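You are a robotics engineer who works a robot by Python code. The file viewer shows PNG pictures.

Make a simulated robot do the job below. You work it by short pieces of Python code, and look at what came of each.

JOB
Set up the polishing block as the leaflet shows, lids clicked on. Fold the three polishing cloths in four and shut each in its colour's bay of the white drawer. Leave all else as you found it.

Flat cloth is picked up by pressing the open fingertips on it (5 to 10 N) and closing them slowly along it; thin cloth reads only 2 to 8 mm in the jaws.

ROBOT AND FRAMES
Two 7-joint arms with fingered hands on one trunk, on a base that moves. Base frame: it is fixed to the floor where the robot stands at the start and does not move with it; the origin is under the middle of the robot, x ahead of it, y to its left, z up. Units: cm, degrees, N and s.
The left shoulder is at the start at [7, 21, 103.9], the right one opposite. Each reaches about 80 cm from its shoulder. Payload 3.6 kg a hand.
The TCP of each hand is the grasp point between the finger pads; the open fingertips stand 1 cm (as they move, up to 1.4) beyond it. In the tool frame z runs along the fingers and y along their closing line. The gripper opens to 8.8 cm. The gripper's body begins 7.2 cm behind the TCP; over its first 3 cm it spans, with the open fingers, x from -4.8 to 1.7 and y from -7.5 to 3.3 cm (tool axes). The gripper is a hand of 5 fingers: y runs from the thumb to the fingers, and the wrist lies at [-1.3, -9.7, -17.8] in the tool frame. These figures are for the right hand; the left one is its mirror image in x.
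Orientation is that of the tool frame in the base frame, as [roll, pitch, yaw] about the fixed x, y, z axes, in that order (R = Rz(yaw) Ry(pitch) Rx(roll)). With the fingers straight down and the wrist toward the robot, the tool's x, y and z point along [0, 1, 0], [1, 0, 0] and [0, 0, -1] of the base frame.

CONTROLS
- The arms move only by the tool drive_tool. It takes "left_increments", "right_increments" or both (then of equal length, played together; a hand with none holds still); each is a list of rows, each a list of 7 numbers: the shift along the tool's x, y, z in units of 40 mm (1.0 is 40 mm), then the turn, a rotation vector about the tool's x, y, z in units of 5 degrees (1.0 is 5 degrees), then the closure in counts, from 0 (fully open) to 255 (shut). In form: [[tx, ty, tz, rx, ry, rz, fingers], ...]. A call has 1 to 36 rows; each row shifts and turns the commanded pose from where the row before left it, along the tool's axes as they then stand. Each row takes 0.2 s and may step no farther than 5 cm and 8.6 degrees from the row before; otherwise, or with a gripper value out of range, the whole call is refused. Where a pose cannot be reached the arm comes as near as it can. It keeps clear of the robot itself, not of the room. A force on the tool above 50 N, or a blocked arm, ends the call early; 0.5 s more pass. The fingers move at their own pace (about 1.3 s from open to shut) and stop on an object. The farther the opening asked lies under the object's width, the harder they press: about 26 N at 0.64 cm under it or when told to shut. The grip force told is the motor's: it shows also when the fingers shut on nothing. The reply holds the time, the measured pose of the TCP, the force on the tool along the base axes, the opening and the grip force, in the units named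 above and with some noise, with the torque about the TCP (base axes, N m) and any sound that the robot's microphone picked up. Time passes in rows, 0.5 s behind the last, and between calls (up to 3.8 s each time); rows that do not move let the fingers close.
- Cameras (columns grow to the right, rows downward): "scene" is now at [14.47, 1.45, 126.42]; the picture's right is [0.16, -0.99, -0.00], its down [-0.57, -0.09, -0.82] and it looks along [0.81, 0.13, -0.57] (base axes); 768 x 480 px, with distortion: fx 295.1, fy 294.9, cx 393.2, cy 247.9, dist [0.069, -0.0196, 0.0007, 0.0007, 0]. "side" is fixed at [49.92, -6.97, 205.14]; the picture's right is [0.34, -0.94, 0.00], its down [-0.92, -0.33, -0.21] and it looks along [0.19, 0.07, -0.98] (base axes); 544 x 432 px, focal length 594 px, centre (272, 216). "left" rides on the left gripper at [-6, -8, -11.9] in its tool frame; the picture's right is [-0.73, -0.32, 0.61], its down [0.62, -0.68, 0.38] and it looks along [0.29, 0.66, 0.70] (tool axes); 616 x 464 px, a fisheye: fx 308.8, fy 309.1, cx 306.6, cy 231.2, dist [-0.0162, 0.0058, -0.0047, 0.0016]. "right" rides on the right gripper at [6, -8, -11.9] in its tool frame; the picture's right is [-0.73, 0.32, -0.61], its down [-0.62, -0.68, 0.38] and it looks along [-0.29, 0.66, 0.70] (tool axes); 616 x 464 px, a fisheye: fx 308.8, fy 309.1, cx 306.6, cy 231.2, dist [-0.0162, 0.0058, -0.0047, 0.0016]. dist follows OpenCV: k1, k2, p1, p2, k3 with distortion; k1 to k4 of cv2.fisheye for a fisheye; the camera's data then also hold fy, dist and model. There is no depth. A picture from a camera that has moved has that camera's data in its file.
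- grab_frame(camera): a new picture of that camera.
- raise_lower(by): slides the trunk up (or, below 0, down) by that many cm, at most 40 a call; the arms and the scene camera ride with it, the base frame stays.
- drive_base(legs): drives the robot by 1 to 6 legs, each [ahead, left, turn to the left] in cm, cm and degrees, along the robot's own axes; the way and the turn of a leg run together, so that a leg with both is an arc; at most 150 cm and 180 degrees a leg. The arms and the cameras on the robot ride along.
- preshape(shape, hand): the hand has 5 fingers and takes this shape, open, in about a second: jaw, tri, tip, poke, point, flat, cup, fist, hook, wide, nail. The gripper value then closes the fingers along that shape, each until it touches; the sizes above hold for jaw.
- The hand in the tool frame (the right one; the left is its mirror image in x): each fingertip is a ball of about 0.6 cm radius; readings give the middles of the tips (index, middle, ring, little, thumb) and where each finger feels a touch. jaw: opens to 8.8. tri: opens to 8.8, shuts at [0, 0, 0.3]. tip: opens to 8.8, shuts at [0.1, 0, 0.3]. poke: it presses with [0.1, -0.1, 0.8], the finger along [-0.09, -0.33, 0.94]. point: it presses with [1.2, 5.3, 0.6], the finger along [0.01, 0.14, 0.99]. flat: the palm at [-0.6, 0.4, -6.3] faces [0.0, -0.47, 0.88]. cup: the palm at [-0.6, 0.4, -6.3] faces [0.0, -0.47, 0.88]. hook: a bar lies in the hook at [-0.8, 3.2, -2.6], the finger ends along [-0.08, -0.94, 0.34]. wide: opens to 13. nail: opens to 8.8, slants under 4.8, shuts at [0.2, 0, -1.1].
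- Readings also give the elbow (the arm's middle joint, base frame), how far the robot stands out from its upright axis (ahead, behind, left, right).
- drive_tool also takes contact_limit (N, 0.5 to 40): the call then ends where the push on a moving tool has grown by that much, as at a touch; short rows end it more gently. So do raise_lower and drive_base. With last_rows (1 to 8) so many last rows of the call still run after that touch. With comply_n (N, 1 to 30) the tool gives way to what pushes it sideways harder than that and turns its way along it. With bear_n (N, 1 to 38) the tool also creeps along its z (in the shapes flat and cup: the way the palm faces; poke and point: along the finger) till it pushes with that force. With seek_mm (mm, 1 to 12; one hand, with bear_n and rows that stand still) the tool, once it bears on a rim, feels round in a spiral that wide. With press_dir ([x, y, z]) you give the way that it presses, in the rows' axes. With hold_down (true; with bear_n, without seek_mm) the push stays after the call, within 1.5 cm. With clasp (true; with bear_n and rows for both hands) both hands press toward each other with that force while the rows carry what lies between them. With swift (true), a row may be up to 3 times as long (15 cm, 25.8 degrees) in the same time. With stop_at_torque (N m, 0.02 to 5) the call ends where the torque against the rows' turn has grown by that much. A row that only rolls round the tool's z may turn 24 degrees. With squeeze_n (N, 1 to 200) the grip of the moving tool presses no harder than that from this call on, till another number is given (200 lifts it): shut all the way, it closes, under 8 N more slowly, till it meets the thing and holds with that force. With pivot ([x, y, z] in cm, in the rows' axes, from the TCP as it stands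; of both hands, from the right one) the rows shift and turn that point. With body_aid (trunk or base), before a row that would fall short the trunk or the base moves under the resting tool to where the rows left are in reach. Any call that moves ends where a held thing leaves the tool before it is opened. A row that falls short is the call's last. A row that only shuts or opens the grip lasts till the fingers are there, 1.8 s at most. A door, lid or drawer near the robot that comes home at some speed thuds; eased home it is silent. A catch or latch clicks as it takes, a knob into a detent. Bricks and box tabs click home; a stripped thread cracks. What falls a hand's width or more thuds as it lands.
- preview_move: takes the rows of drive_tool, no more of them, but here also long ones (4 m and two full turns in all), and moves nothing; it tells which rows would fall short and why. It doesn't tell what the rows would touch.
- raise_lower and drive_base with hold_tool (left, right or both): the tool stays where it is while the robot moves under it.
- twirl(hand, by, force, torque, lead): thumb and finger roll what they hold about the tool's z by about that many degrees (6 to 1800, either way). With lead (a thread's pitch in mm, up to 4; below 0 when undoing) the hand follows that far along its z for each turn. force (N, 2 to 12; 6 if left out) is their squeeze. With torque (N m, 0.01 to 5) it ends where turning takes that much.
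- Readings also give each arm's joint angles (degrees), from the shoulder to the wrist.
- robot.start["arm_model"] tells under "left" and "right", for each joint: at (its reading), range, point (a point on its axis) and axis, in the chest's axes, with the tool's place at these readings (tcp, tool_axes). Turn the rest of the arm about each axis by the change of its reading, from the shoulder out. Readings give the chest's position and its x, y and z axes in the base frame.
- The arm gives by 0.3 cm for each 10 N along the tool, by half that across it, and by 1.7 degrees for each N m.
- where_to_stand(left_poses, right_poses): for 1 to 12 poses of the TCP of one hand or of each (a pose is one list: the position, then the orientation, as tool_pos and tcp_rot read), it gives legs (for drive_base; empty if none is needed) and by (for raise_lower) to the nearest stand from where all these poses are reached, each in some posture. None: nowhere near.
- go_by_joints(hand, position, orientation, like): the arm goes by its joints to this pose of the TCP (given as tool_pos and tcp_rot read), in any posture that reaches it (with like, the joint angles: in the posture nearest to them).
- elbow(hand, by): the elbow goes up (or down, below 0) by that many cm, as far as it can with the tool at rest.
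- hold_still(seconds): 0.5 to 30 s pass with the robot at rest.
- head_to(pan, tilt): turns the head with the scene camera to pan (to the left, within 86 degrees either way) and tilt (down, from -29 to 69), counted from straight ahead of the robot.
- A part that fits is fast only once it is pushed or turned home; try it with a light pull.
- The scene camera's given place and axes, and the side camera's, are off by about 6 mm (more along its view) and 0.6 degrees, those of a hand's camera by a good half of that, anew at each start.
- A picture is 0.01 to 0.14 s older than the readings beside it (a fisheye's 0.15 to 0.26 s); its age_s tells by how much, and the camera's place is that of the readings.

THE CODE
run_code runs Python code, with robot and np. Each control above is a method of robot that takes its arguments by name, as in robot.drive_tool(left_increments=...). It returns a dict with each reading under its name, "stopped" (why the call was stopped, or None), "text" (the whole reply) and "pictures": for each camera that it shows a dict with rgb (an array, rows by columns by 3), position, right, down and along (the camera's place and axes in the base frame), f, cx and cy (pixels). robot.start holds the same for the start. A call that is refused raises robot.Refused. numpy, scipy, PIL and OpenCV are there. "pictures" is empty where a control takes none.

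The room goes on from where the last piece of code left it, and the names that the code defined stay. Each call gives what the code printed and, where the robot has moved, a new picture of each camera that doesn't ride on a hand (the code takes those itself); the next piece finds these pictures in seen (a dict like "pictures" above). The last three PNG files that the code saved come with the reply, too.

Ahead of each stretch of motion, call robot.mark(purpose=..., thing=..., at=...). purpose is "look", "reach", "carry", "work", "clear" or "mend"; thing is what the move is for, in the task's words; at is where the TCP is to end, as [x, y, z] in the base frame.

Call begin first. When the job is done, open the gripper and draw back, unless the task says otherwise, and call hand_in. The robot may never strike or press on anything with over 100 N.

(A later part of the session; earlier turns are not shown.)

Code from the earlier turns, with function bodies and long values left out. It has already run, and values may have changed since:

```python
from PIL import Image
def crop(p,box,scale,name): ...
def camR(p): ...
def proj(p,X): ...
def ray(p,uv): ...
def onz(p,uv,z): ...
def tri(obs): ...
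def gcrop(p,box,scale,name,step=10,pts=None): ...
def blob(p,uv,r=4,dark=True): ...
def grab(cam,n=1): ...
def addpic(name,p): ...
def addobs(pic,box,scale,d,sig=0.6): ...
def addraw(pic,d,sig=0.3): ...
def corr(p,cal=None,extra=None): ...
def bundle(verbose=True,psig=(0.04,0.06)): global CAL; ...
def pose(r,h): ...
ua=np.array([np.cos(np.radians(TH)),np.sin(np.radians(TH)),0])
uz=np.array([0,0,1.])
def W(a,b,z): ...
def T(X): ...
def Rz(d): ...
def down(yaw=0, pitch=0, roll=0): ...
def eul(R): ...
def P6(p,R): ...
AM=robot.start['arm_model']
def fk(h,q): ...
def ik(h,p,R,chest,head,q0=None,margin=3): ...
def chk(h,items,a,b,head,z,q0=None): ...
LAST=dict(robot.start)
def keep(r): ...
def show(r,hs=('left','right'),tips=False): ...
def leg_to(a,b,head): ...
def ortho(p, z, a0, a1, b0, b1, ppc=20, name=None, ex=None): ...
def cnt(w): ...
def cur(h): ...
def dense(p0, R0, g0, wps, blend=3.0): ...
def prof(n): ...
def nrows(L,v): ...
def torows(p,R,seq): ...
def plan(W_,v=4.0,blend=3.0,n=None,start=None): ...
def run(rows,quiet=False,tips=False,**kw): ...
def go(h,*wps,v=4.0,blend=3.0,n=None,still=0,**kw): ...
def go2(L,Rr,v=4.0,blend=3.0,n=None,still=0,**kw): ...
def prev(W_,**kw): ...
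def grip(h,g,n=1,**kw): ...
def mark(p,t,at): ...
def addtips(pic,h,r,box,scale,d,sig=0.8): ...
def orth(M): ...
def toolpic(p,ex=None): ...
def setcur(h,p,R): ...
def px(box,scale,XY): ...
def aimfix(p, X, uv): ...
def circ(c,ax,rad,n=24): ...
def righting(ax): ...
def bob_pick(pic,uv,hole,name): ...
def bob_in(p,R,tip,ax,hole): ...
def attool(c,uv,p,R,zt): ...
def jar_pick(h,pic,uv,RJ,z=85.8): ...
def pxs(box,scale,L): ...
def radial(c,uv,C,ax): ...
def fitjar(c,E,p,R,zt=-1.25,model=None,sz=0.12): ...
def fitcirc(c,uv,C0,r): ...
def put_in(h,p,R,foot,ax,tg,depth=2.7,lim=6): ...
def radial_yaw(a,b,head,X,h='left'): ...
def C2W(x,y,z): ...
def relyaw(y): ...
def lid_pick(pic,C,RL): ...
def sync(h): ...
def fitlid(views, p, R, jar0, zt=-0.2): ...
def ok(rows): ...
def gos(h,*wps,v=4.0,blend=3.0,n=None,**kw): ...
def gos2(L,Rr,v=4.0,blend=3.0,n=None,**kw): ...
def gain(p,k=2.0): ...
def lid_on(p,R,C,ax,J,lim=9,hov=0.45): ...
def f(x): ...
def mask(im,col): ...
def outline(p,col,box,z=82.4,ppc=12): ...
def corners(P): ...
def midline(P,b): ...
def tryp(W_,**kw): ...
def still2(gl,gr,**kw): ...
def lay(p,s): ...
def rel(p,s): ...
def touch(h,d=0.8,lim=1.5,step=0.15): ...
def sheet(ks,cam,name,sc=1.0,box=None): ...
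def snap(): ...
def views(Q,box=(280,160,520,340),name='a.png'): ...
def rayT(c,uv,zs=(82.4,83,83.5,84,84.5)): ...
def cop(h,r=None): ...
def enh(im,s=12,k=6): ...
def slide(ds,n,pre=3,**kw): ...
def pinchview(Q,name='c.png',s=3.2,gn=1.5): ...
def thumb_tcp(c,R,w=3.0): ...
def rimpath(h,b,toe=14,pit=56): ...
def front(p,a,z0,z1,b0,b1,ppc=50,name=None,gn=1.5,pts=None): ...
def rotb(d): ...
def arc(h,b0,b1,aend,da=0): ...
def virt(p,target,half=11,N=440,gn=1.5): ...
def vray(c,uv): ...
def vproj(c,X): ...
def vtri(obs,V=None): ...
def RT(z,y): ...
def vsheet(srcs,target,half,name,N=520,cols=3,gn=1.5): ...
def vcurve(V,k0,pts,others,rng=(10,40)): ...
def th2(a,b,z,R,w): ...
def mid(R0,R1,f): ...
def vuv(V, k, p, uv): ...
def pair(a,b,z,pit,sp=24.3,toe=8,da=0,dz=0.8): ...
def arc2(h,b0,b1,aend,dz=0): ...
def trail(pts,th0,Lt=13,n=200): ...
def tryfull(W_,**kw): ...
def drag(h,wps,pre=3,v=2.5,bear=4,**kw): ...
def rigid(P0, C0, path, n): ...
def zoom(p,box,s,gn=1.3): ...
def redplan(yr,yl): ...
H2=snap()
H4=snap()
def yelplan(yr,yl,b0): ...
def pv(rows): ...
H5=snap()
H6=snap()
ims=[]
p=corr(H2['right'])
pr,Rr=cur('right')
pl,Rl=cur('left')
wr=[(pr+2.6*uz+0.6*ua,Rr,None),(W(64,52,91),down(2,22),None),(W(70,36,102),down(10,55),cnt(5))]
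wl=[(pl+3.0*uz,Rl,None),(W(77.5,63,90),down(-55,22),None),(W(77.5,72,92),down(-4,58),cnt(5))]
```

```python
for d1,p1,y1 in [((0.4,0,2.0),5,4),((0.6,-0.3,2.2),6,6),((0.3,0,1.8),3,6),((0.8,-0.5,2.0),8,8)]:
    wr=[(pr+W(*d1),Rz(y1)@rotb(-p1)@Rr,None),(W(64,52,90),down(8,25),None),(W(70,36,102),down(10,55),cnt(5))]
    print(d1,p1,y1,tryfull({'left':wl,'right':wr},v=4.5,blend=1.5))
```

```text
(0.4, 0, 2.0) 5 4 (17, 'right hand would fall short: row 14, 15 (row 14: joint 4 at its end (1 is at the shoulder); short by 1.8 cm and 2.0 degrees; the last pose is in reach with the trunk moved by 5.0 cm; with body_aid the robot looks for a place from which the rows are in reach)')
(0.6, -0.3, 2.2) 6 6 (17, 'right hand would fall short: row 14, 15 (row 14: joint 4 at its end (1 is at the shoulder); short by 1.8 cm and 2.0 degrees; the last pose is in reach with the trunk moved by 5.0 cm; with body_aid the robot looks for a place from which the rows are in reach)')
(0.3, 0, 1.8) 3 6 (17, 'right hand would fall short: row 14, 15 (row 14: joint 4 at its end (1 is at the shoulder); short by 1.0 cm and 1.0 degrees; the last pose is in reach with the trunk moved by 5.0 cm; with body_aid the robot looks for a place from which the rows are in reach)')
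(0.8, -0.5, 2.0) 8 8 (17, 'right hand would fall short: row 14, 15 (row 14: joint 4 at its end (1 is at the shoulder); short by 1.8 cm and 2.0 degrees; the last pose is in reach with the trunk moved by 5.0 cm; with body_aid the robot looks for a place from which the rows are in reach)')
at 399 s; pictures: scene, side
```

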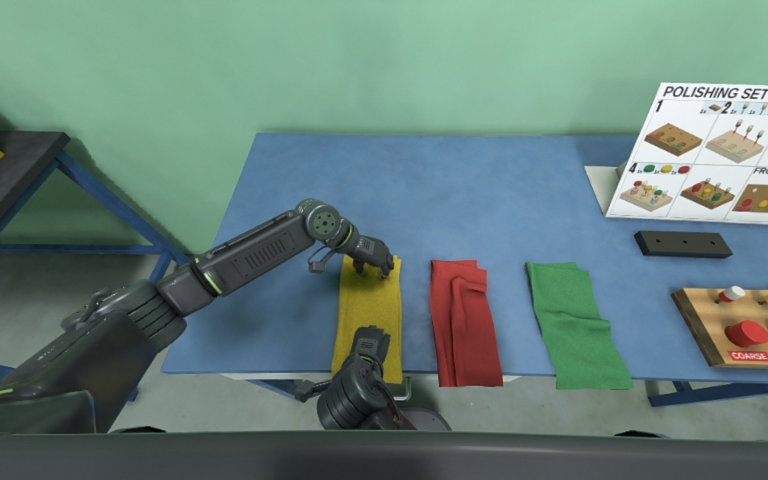

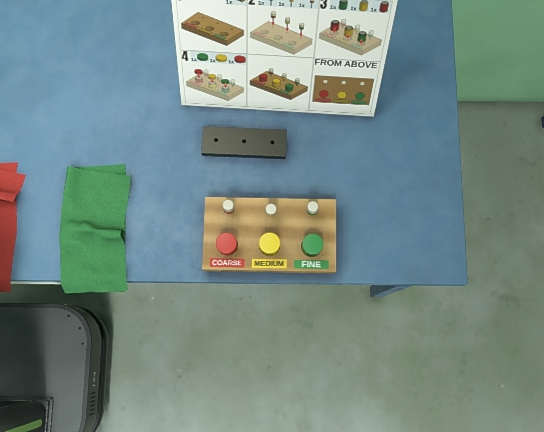

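```python
wr=[(pr+W(0.3,0,1.9),Rz(5)@rotb(-3)@Rr,None),(W(65,52,89.5),down(8,25),None),(W(76,34,98),down(14,50),cnt(5))]
mark('clear','yellow polishing cloth',W(76,34,98))
r=gos2(wl,wr,v=4.5,blend=1.5)
H7=snap()
mark('reach','white drawer',W(45,55,92))
r=keep(robot.drive_base(legs=[leg_to(0,35,0)])); show(r)
r=keep(robot.raise_lower(by=-7)); show(r)
print(T(LAST['chest position']),LAST['robot x, y, heading'])
H8=snap(); views(H8,(200,100,560,400),'a.png')
front(H8['left'],56.8,66,85,40,72,36,'b.png',gn=1.2); ortho(H7['scene'],82.4,50,86,0,70,18,'c.png')
```

```text
t 403.9 stopped None
  left T [77.26 71.96 91.92] rot [-57.8  -1.5   3.4] F [ 0.69 -0.45 -0.8 ] M [ 0.02 -0.01  0.02] w 4.89 gf 0.2 q [-28.0, 7.5, -1.6, 116.6, 15.1, 6.8, -9.5]
  right T [76.2  34.12 98.12] rot [-49.6   6.2 -13.4] F [ 0.03 -0.22  1.1 ] M [ 0.02  0.03 -0.02] w 5.04 gf 0.0 q [-21.9, 43.3, -18.4, 133.8, -46.3, -26.5, 75.3]
  > left joints allow a turn about the tool's z of: [90.0, -20.0]
  > right joints allow a turn about the tool's z of: [80.0, -60.0]
t 406.4 stopped None
  left T [44.77 55.85 91.81] rot [-57.8  -1.2   2.6] F [0.6  0.21 0.7 ] M [-0.03 -0.01  0.01] w 4.89 gf 0.0 q [-28.0, 7.6, -1.5, 116.5, 15.1, 6.8, -9.4]
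  right T [44.43 17.73 98.11] rot [-49.6   6.5 -14.3] F [-0.54 -0.03 -0.9 ] M [-0.   -0.01  0.01] w 5.04 gf 0.0 q [-22.0, 43.3, -18.4, 133.8, -46.5, -26.4, 75.4]
t 407.9 stopped None
  left T [44.71 55.6  84.84] rot [-58.   -1.2   2.6] F [ 0.22  0.03 -0.3 ] M [-0.04  0.01  0.  ] w 4.89 gf 0.0 q [-28.0, 7.6, -1.6, 116.6, 15.7, 6.8, -10.0]
  right T [44.2  17.66 91.11] rot [-49.6   6.6 -14.4] F [-1.01  0.14 -0.8 ] M [ 0.03 -0.    0.  ] w 5.04 gf 0.0 q [-22.0, 43.3, -18.3, 133.8, -46.4, -26.4, 75.3]
[  0.64  34.53 118.06] [-11.04, 32.99, 20.3]
at 408 s; pictures: scene, side, a.png, b.png, c.png
```

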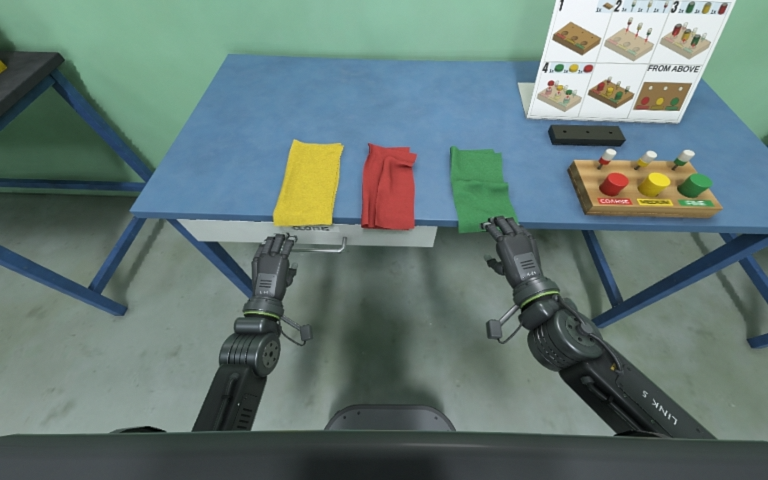

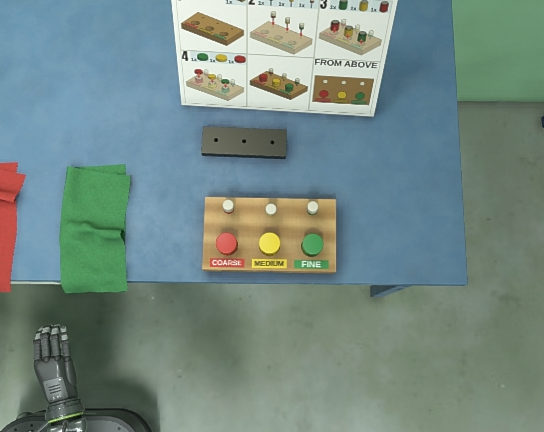

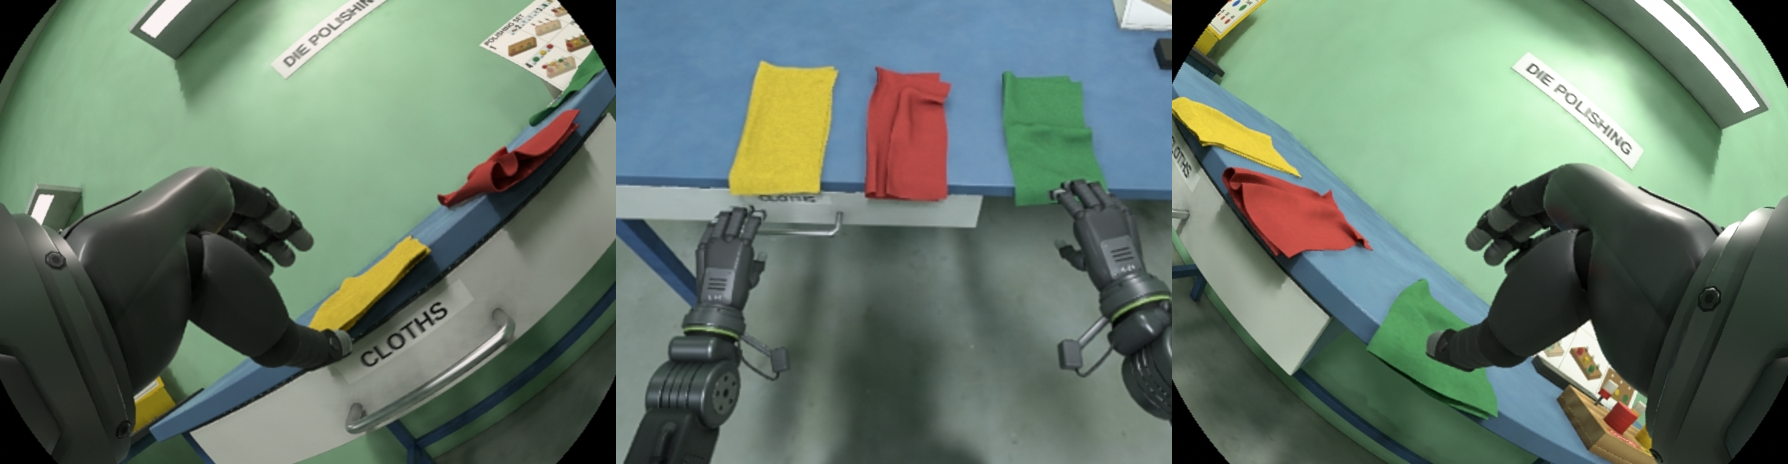

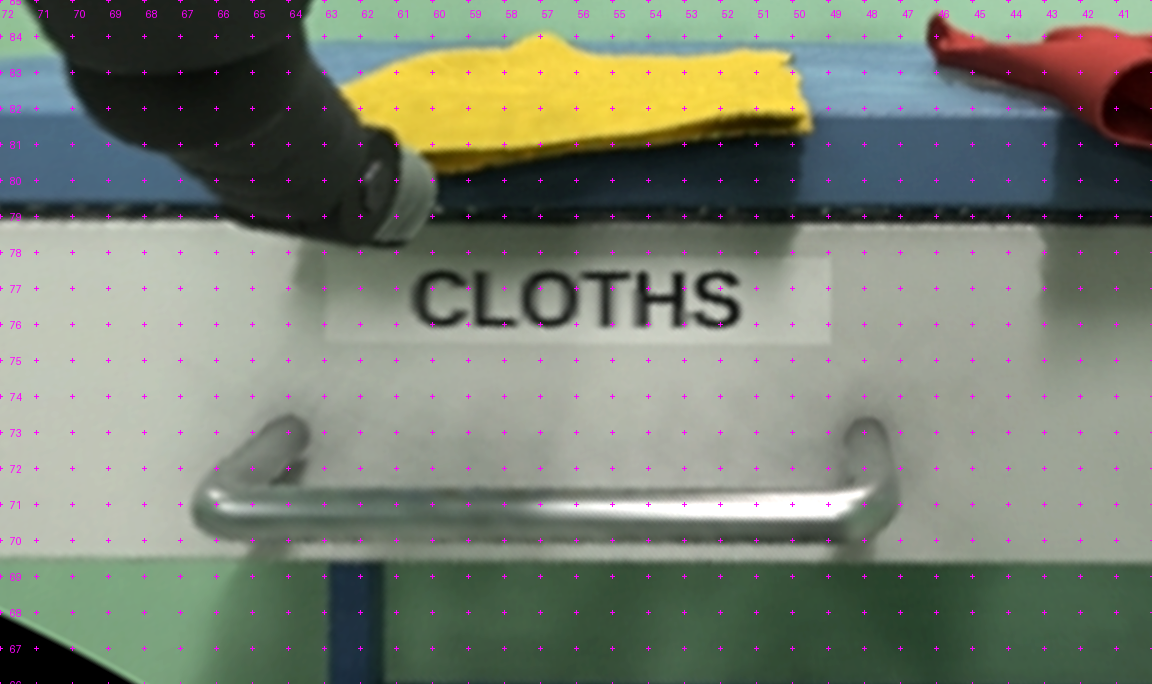

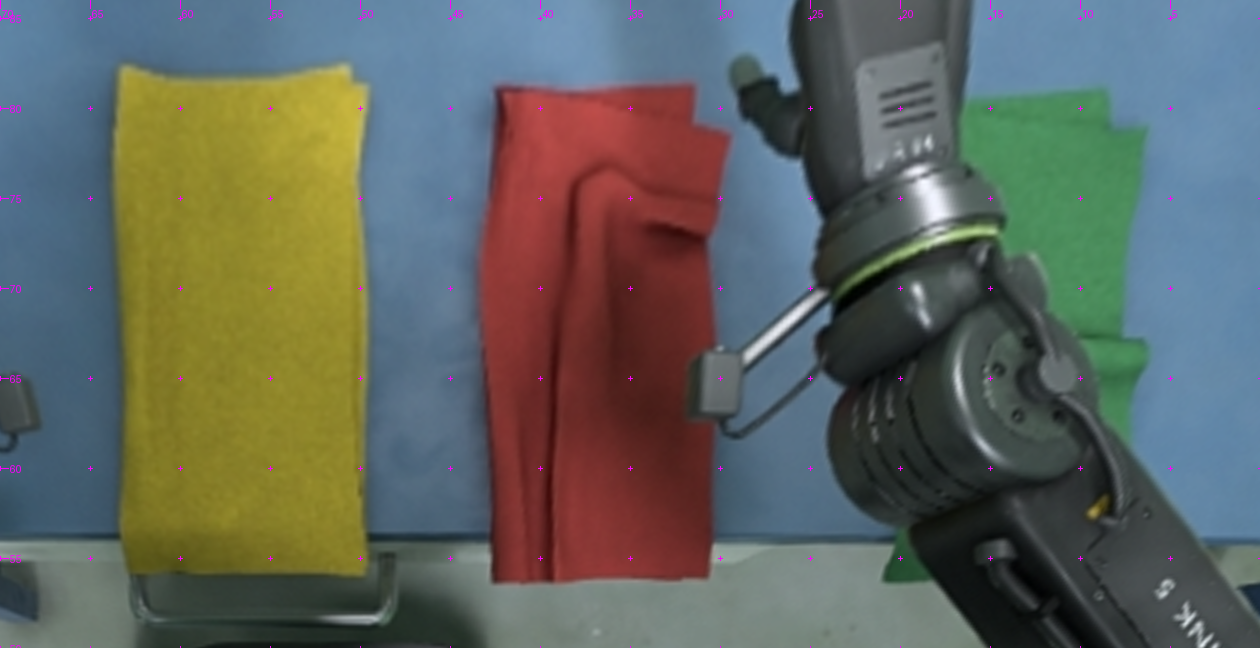

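```python
Rh=down(0,64); zt=Rh[:,2]
pg=W(52.7,55.5,73.0)+0.8*zt
mark('reach','white drawer',pg)
r=gos('left',(pg-5.5*zt+0.3*uz,Rh,cnt(4.4)),(pg,Rh,cnt(4.4)),v=3.5,blend=3)
H9=snap(); views(H9,(200,150,440,350),'a.png')
```

```text
t 409.8 stopped None
  left T [53.46 55.61 72.69] rot [-63.9  -0.    0. ] F [ 0.12 -0.57  0.1 ] M [ 0.01 -0.   -0.04] w 4.36 gf 0.1 q [-3.3, 6.1, -7.9, 67.5, 13.3, 37.7, -6.5]
  > left joints allow a turn about the tool's z of: [250.0, -40.0]
at 410 s; pictures: scene, side, a.png
```

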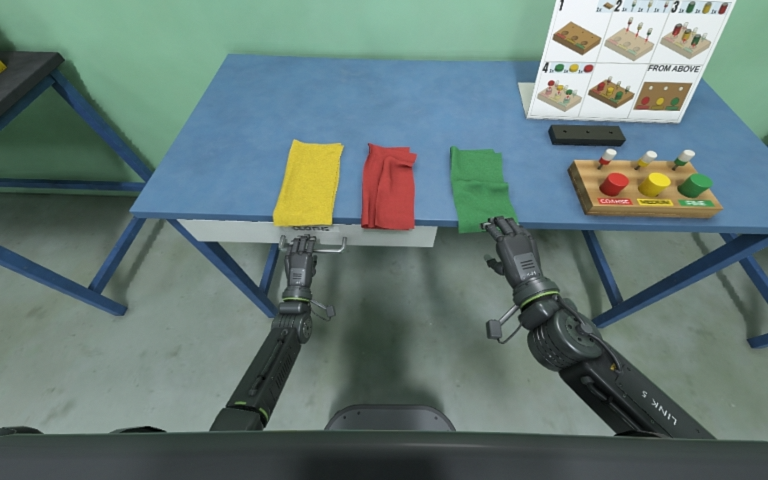

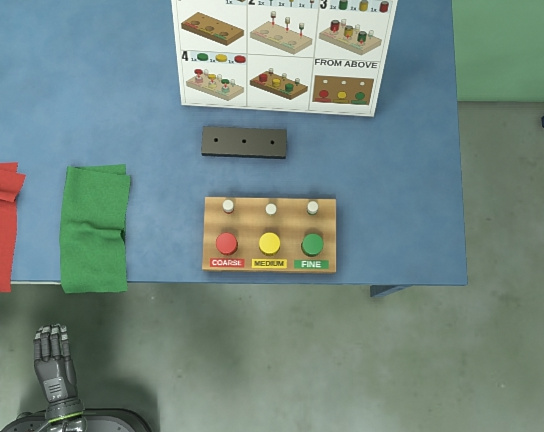

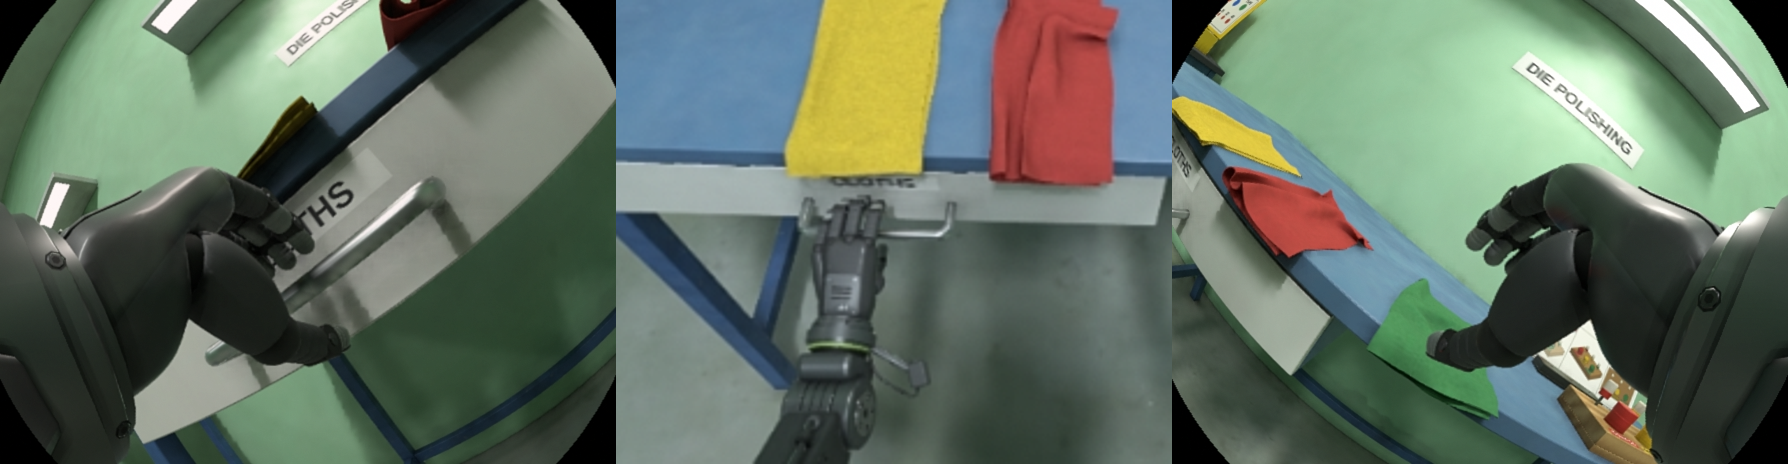

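```python
mark('work','white drawer',cur('left')[0]-17*ua)
r=grip('left',255,1,tips=True)
if LAST['left_grip_force']>8:
    p,R=cur('left'); s=R.T@W(-17,0,0)/4
    u=np.diff(np.r_[0,prof(11)]); u=np.r_[u[0]*0.4,u[0]*0.6,u[1:]]
    r=run({'left':[[*(s*k),0,0,0,255] for k in u]},comply_n=8)
H10=snap(); views(H10,(140,150,480,380),'a.png')
```

```text
t 412.2 stopped None
  left T [53.38 55.54 72.38] rot [-63.5   0.4   0.4] F [ 3.42  0.4  -1.  ] M [ 0.25 -0.02 -0.09] w 0.0 gf 25.6 q [-3.2, 6.2, -8.0, 67.1, 13.1, 37.8, -6.6]
   tips [[-0.52, 0.25, 0.19], [0.96, -0.18, 0.05], [2.31, 0.15, 0.02], [3.69, 0.79, -1.01], [-0.03, -0.45, 0.08]]
  > left_mean force: [0.84, 0.4, 0.08]
  > left_touch: [[-0.46, 0.18, -0.36], [0.99, 0.12, -0.38], [2.37, 0.26, -0.6], [3.77, 0.45, -0.99], [-0.04, -0.51, -0.66]]
  > right_mean force: [0.19, -0.04, 0.05]
  > left joints allow a turn about the tool's z of: [250.0, -40.0]
t 415.1 stopped None
  left T [36.56 55.6  72.46] rot [-64.    0.2   0.5] F [ 2.97 -0.29 -3.5 ] M [ 0.22 -0.03 -0.12] w 0.0 gf 25.7 q [-31.0, 7.8, -6.7, 87.0, 12.4, 46.1, -7.5]
  > left_touch: [[-0.49, 0.47, -1.19], -, [2.22, 0.31, -0.68], [3.78, 0.45, -1.0], [-0.06, -0.51, -0.58]]
  > left joints allow a turn about the tool's z of: [200.0, -40.0]
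at 415 s; pictures: scene, side, a.png
```

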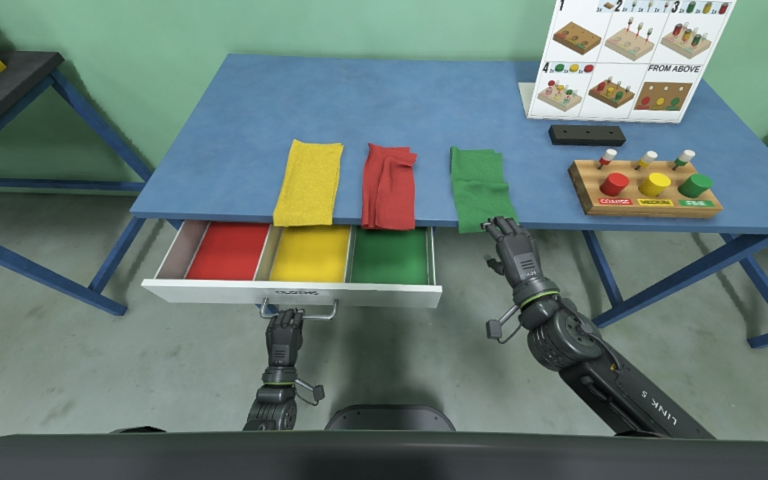

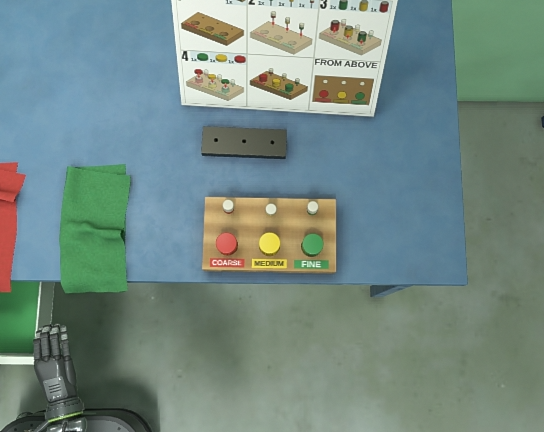

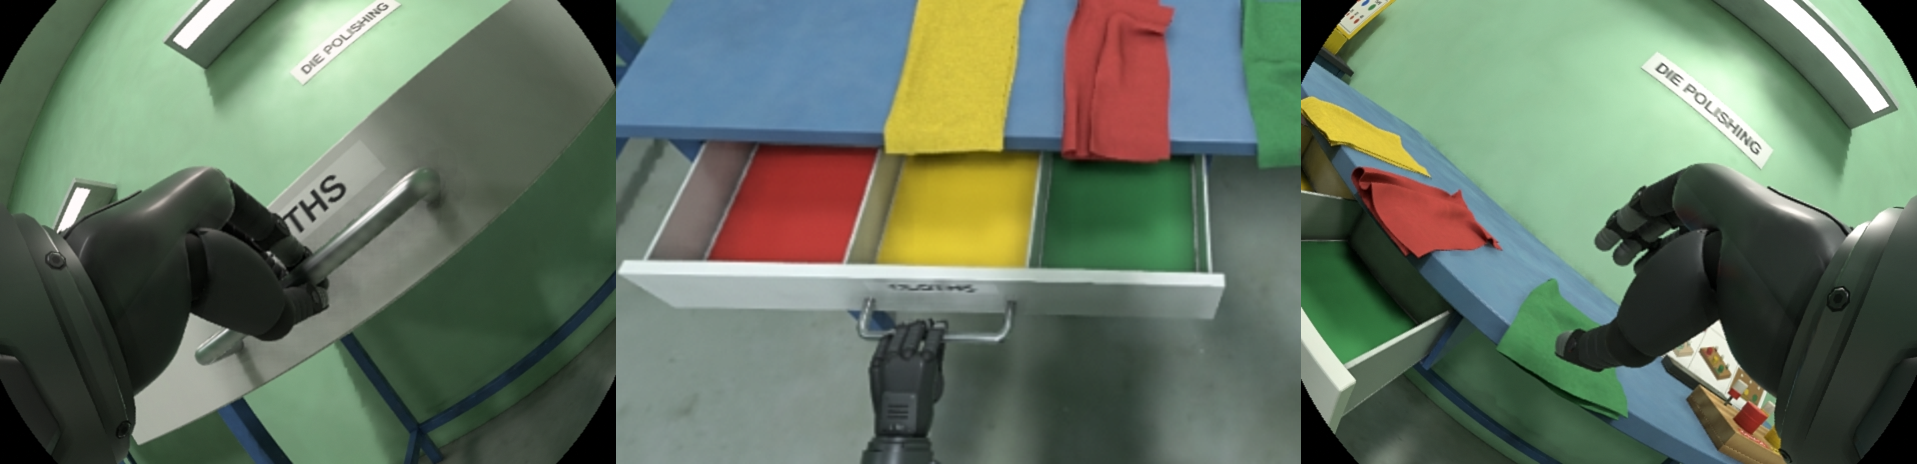

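```python
ortho(H10['scene'],70.8,36,68,20,92,20,'a.png'); ortho(H10['scene'],77.5,36,68,20,92,20,'b.png')
Image.fromarray(zoom(H10['right'],(0,90,220,420),3.2,1.6)).save('c.png')
print(T(corr(H10['scene'])['position']),T(corr(H10['right'])['position']))
```

```text
[ 13.23  34.73 136.98] [29.2  19.35 92.66]
at 415 s; pictures: a.png, b.png, c.png
```

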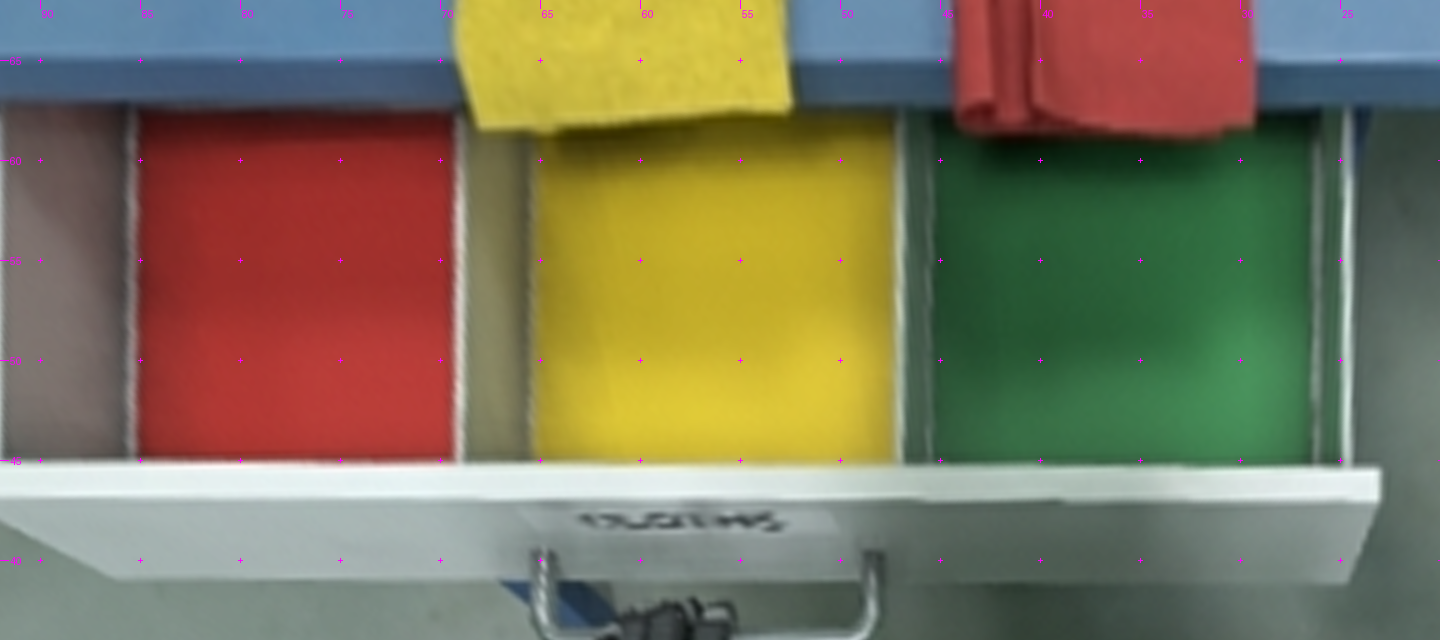

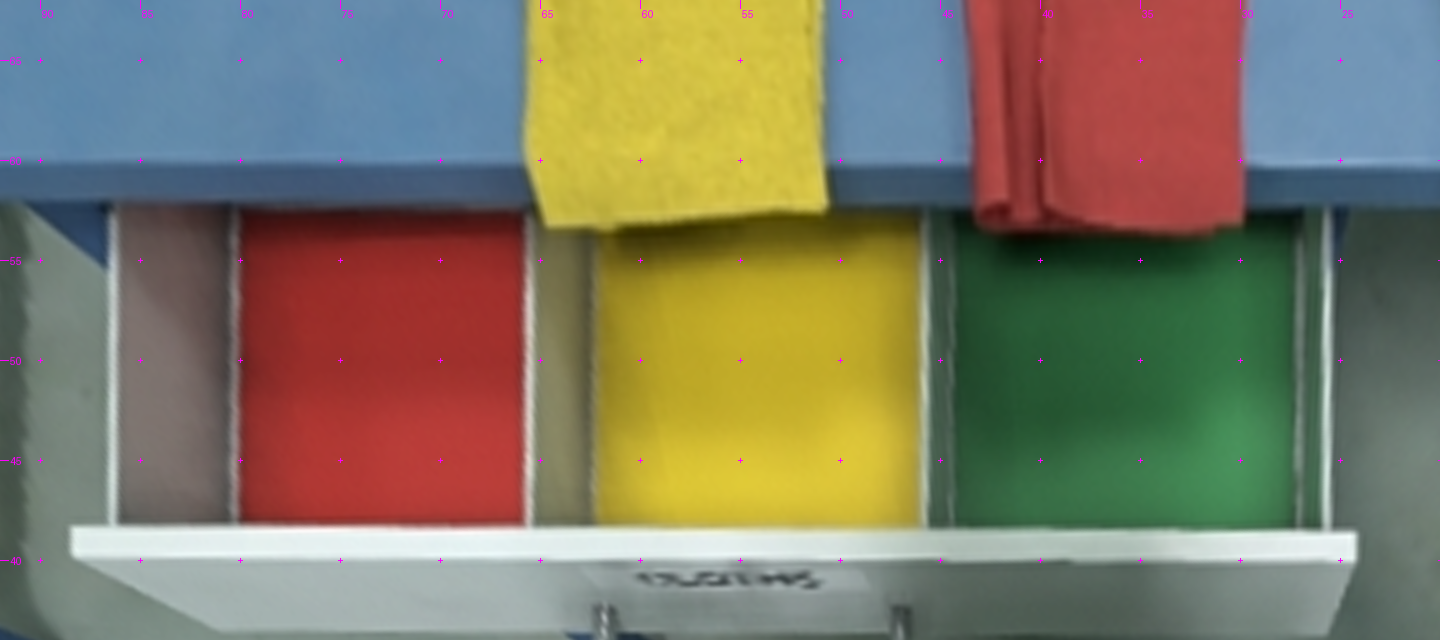

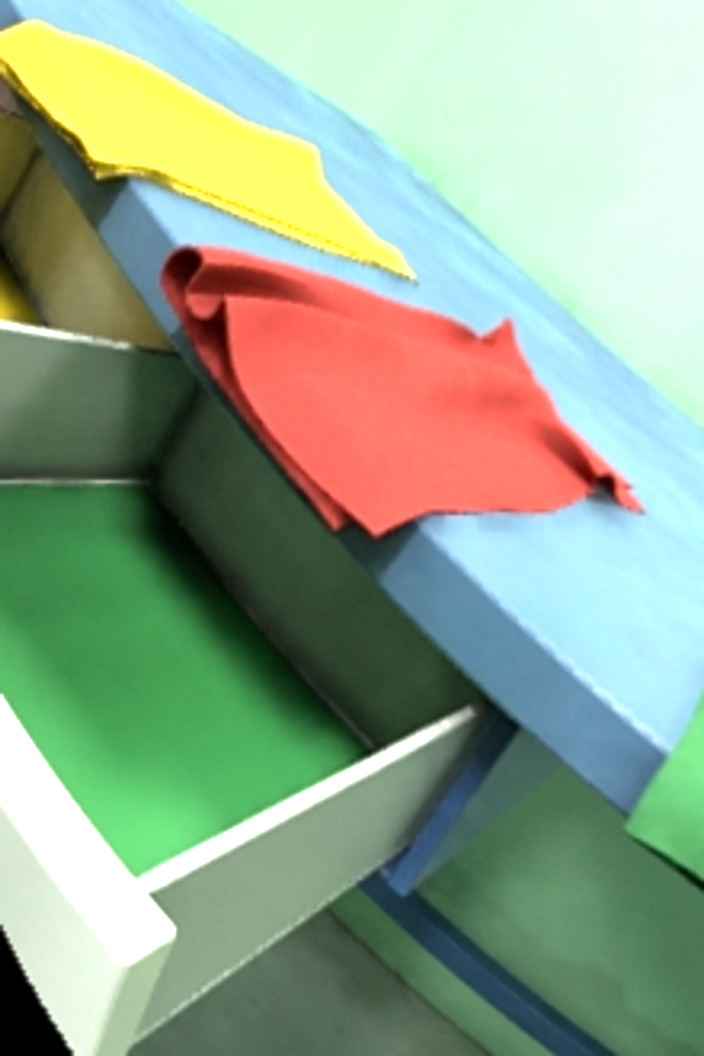

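```python
p,R=cur('left'); s=R.T@W(-13,0,0)/4
mark('work','white drawer',p-13*ua)
r=run({'left':[[*(s/26),0,0,0,255]]*26},comply_n=8,contact_limit=7)
H11=snap(); views(H11,(120,170,480,400),'a.png'); ortho(H11['scene'],70.8,28,68,20,92,20,'b.png')
Image.fromarray(zoom(H11['right'],(0,90,220,420),3.2,1.6)).save('c.png')
```

```text
t 418.0 stopped stopped in row 12 (left hand): the force on the tool changed by as much as was asked; the commanded pose now lies on the row's line, as far along as the tool got
  left T [31.45 55.59 72.38] rot [-64.1   0.3   0.8] F [2.5  0.51 0.3 ] M [ 0.19 -0.03 -0.11] w 0.0 gf 26.5 q [-37.9, 8.4, -6.7, 88.7, 11.8, 51.5, -7.4]
  > left_touch: [[-0.53, 0.47, -1.09], -, [2.27, 0.24, -0.76], [3.68, 0.46, -1.07], [0.02, -0.54, -0.72]]
  > left joints allow a turn about the tool's z of: [190.0, -50.0]
  > stopped in row 12 (left hand): the force on the tool changed by as much as was asked; the commanded pose now lies on the row's line, as far along as the tool got
at 418 s; pictures: scene, side, a.png, b.png, c.png
```

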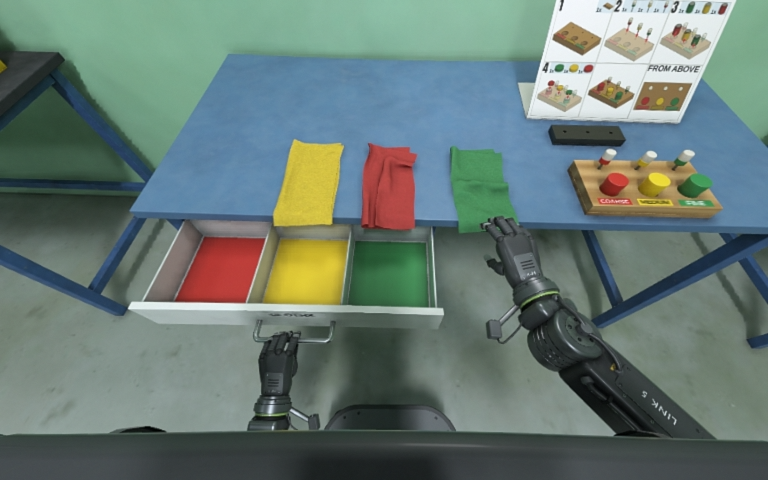

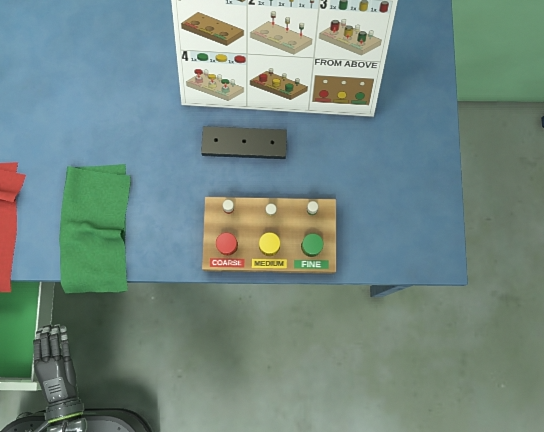

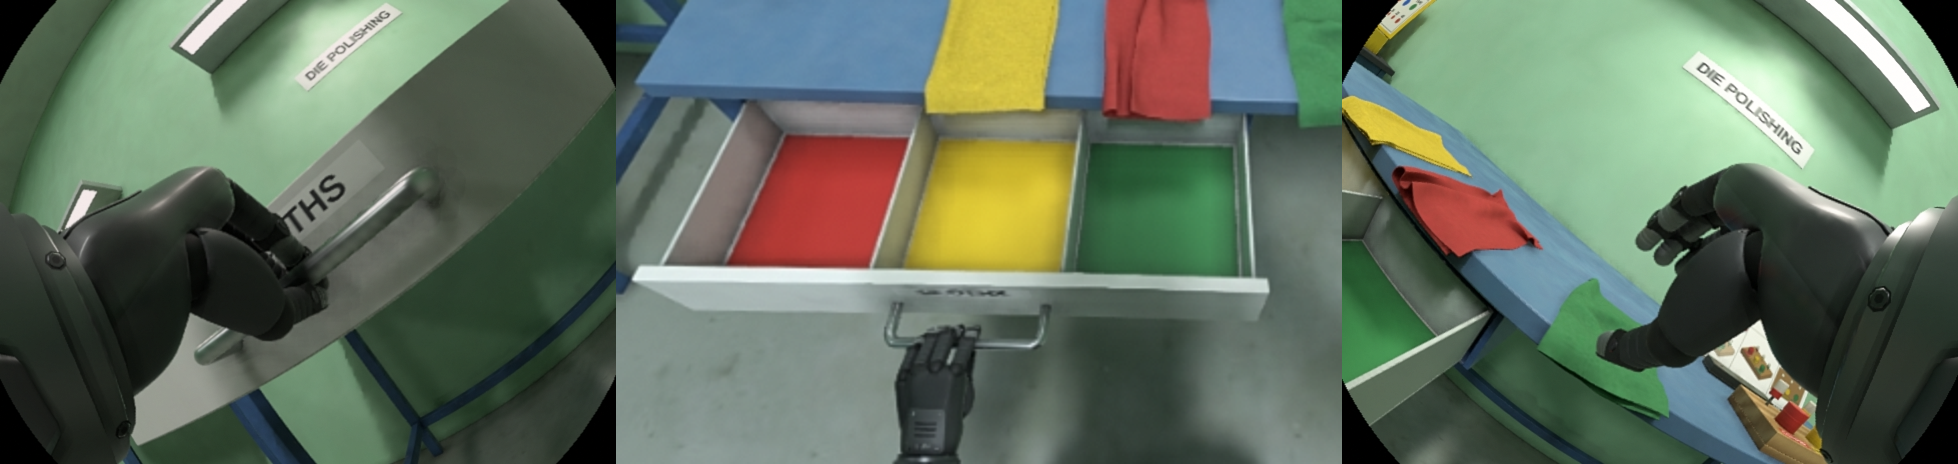

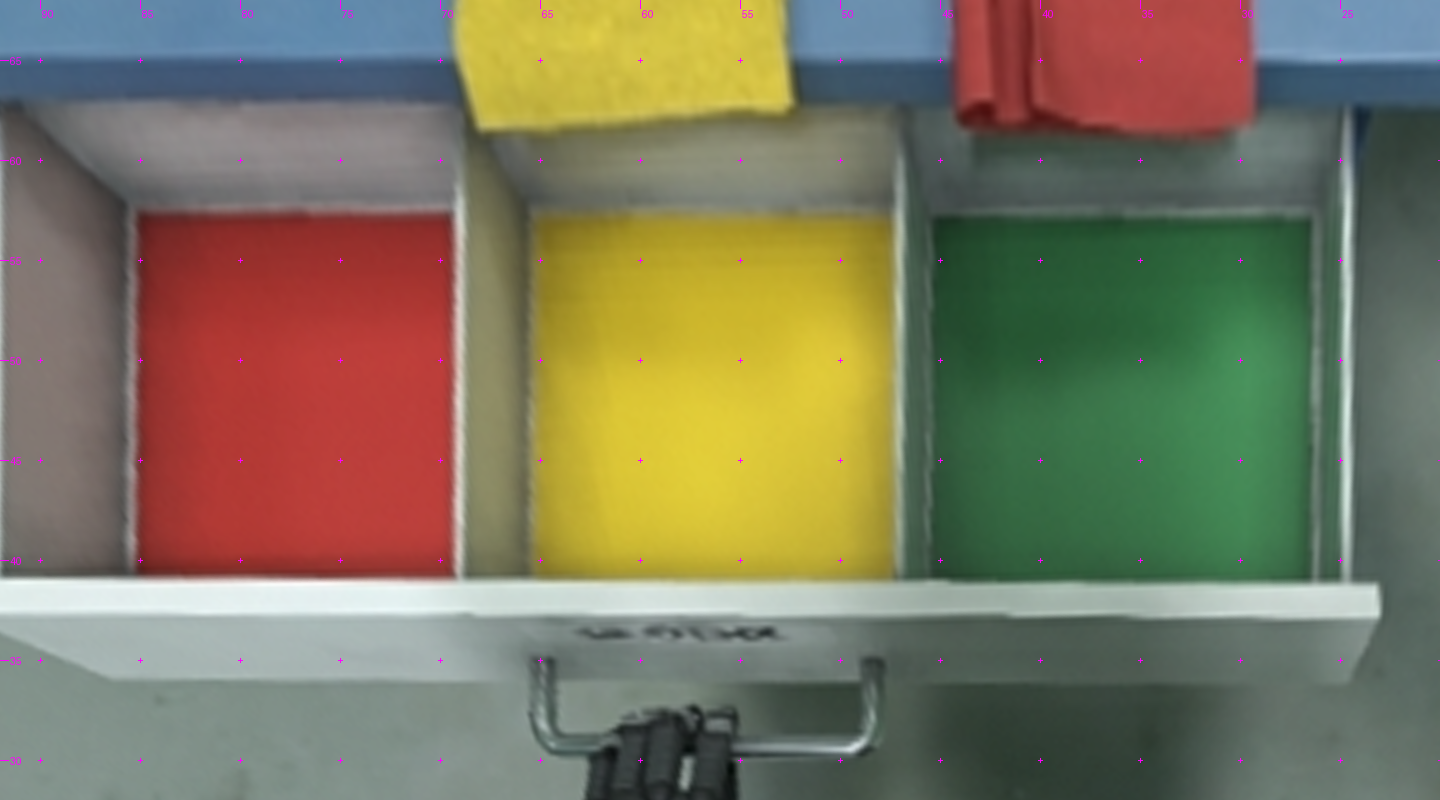

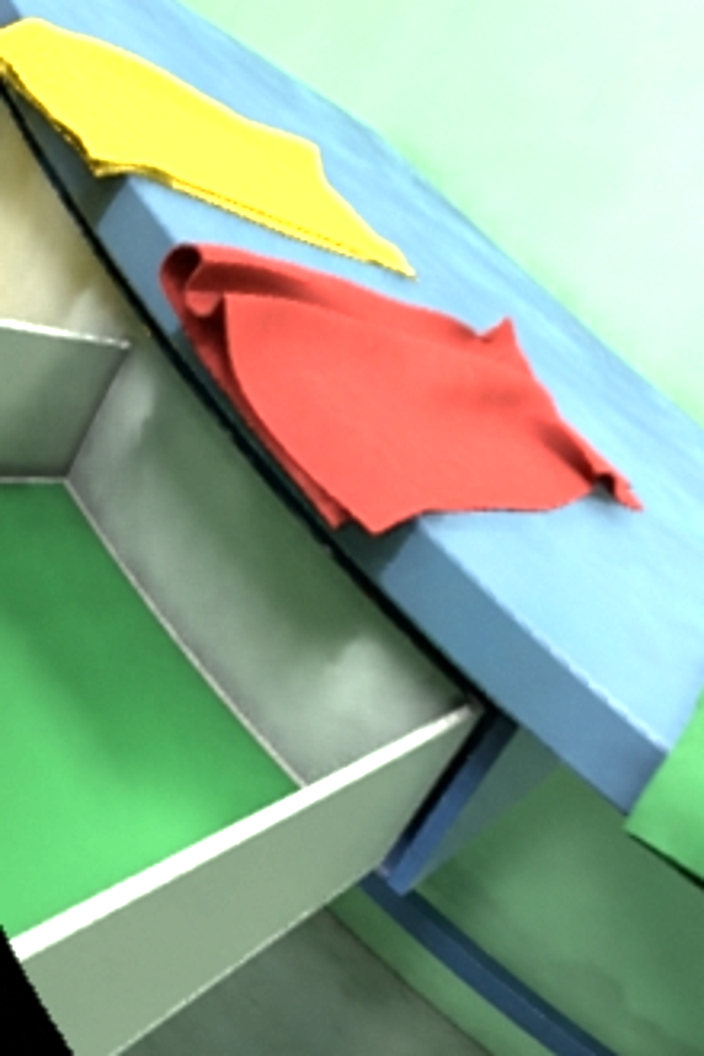

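```python
sd=grab('side',2)
ims=[]
for p in (H11['scene'],H11['right'],sd):
    ortho(p,77.5,32,60,22,50,22,'t.png'); ims.append(np.array(Image.open('t.png')))
Image.fromarray(np.hstack(ims)).save('a.png')
def PP(a,b,z,pit,sp=8.8,toe=16,p0=47):
    Q=rotb(p0-pit)
    return (W(a,b+sp/2,z),Q@down(-toe,p0)),(W(a,b-sp/2,z),Q@down(toe,p0))
st=[('rim',55.4,82.8,47),('up',55.5,109,47),('hang',52,108,45),('touch',53,97.5,40),('back',38.5,85,35),('mid',45,81,15),('end',50,73.5,-3)]
for ba,cz in [(0,118),(0,125),(0,130),(-5,125)]:
    print(ba,cz,chk('left',[(n,*PP(a,37,z,pt)[0]) for n,a,z,pt in st],ba,37,0,cz,[-10,20,-20,100,0,0,0]))
    print('   off6',chk('right',[(n,*PP(a,43,z,pt)[1]) for n,a,z,pt in st],ba,37,0,cz,[-10,20,-20,100,0,0,0]))
for n,a,z,pt in st:
    p,R=PP(a,37,z,pt)[1]; print(n,'cam',T(p+R@[6,-8,-11.9]).round(1),'wrist',T(p+R@[-1.3,-9.7,-17.8]).round(1))
```

```text
0 118 rim:e0.0 m22(j2) elz87 | up:e0.0 m15(j6) elz93 | hang:e0.0 m10(j6) elz92 | touch:e0.0 m19(j4) elz89 | back:e0.0 m13(j4) elz90 | mid:e0.0 m23(j6) elz88 | end:e0.0 m20(j6) elz90
   off6 rim:e0.0 m11(j2) elz88 | up:e0.0 m14(j6) elz93 | hang:e0.0 m10(j6) elz91 | touch:e0.0 m25(j6) elz89 | back:e0.0 m18(j4) elz89 | mid:e0.0 m21(j6) elz87 | end:e0.0 m19(j6) elz89
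0 125 rim:e0.0 m21(j2) elz94 | up:e0.0 m21(j4) elz97 | hang:e0.0 m15(j4) elz96 | touch:e0.0 m27(j4) elz95 | back:e0.0 m24(j2) elz97 | mid:e0.0 m35(j2) elz95 | end:e0.0 m32(j2) elz96
   off6 rim:e0.0 m10(j2) elz95 | up:e0.0 m24(j2) elz97 | hang:e0.0 m20(j4) elz96 | touch:e0.0 m22(j2) elz95 | back:e0.0 m13(j2) elz98 | mid:e0.0 m25(j2) elz94 | end:e0.0 m22(j2) elz96
0 130 rim:e0.0 m21(j2) elz100 | up:e0.0 m26(j4) elz101 | hang:e0.0 m20(j4) elz100 | touch:e0.0 m28(j2) elz99 | back:e0.0 m22(j2) elz102 | mid:e0.0 m31(j2) elz99 | end:e0.0 m27(j2) elz101
   off6 rim:e0.0 m11(j2) elz100 | up:e0.0 m22(j2) elz100 | hang:e0.0 m23(j2) elz100 | touch:e0.0 m18(j2) elz100 | back:e0.0 m11(j2) elz103 | mid:e0.0 m20(j2) elz99 | end:e0.0 m17(j2) elz101
-5 125 rim:e0.0 m20(j2) elz95 | up:e0.0 m32(j4) elz98 | hang:e0.0 m25(j4) elz97 | touch:e0.0 m31(j2) elz96 | back:e0.0 m25(j2) elz95 | mid:e0.0 m34(j2) elz95 | end:e0.0 m27(j2) elz97
   off6 rim:e0.0 m10(j2) elz96 | up:e0.0 m22(j2) elz98 | hang:e0.0 m24(j2) elz97 | touch:e0.0 m21(j2) elz96 | back:e0.0 m14(j2) elz96 | mid:e0.0 m23(j2) elz95 | end:e0.0 m18(j2) elz98
rim cam [40.1 34.5 85.1] wrist [36.9 25.9 87.8]
up cam [ 40.2  34.5 111.3] wrist [ 37.   25.9 114. ]
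hang cam [ 36.8  34.5 110.8] wrist [ 33.7  25.9 113.7]
touch cam [ 38.1  34.5 101.6] wrist [ 35.2  25.9 104.8]
back cam [24.  34.5 90.4] wrist [21.4 25.9 93.8]
mid cam [33.3 34.5 91. ] wrist [32.  25.9 95.1]
end cam [41.9 34.5 86.6] wrist [42.  25.9 90.9]
at 418 s; pictures: t.png, a.png
```

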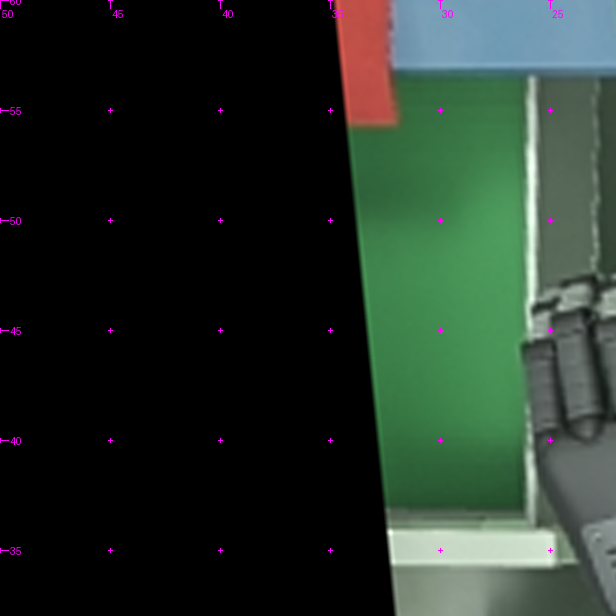

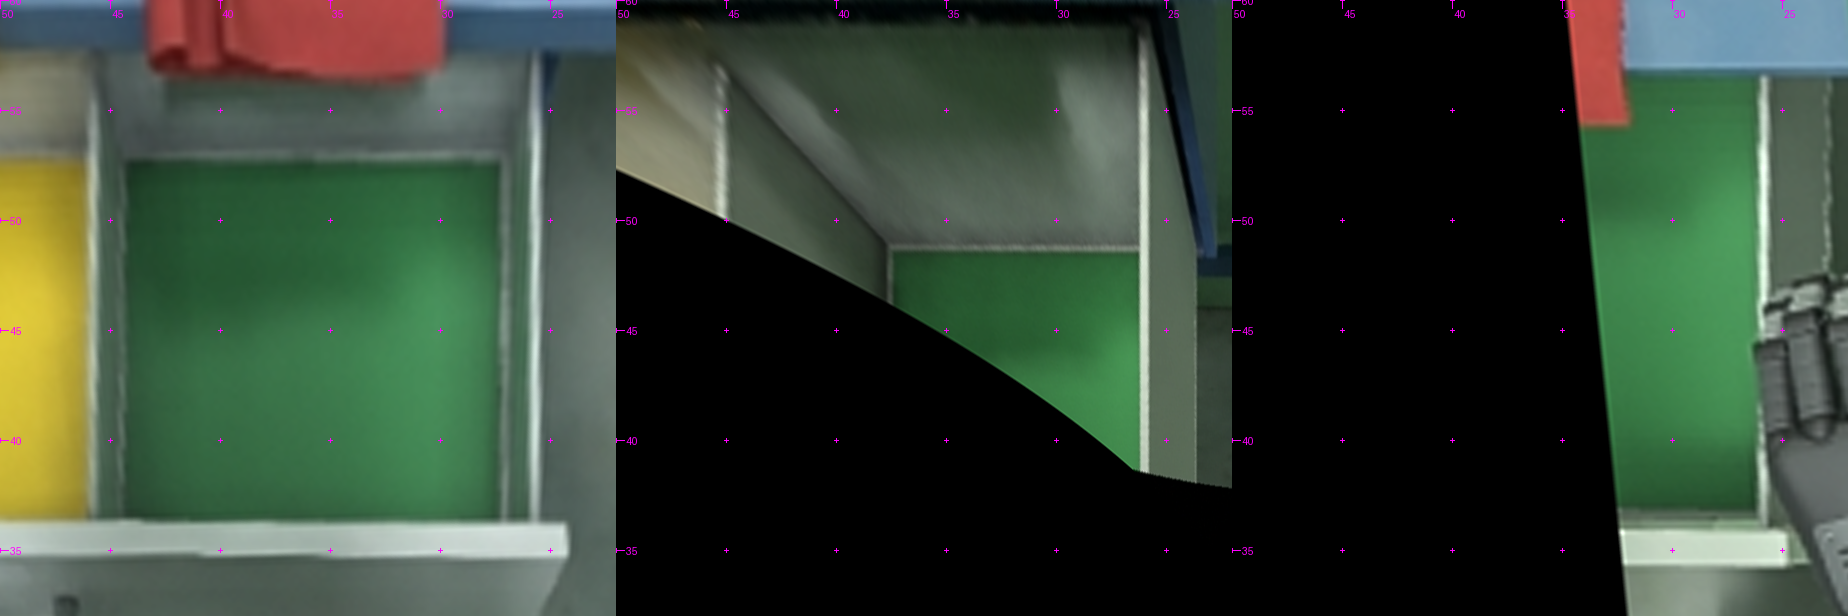

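```python
def longrows(seq):
    # seq: list of (left(p,R), right(p,R))
    return {'left':torows(*cur('left'),[(p,R,200) for (p,R),_ in seq]),'right':torows(*cur('right'),[(p,R,200) for _,(p,R) in seq])}
pl,Rl=cur('left')
seq=[((pl-3.5*Rl[:,2],Rl),cur('right')),((W(30,52,86),down(-8,55)),(W(46,24,90),down(15,48))),PP(50,37,84,47),PP(57,37,81.5,47)]+[PP(a,37,z,pt) for n,a,z,pt in st]
print(pv(longrows(seq)))
front(H8['left'],54.3,77,87,28,48,55,'a.png',gn=1.5)
front(H11['right'],54.3,77,87,28,48,55,'b.png',gn=1.5)
front(H11['scene'],54.3,77,87,28,48,55,'c.png',gn=1.2)
print(T(corr(H8['left'])['position']))
```

```text
every row is in reach
[30.06 50.27 84.45]
at 418 s; pictures: scene, side, a.png, b.png, c.png
```

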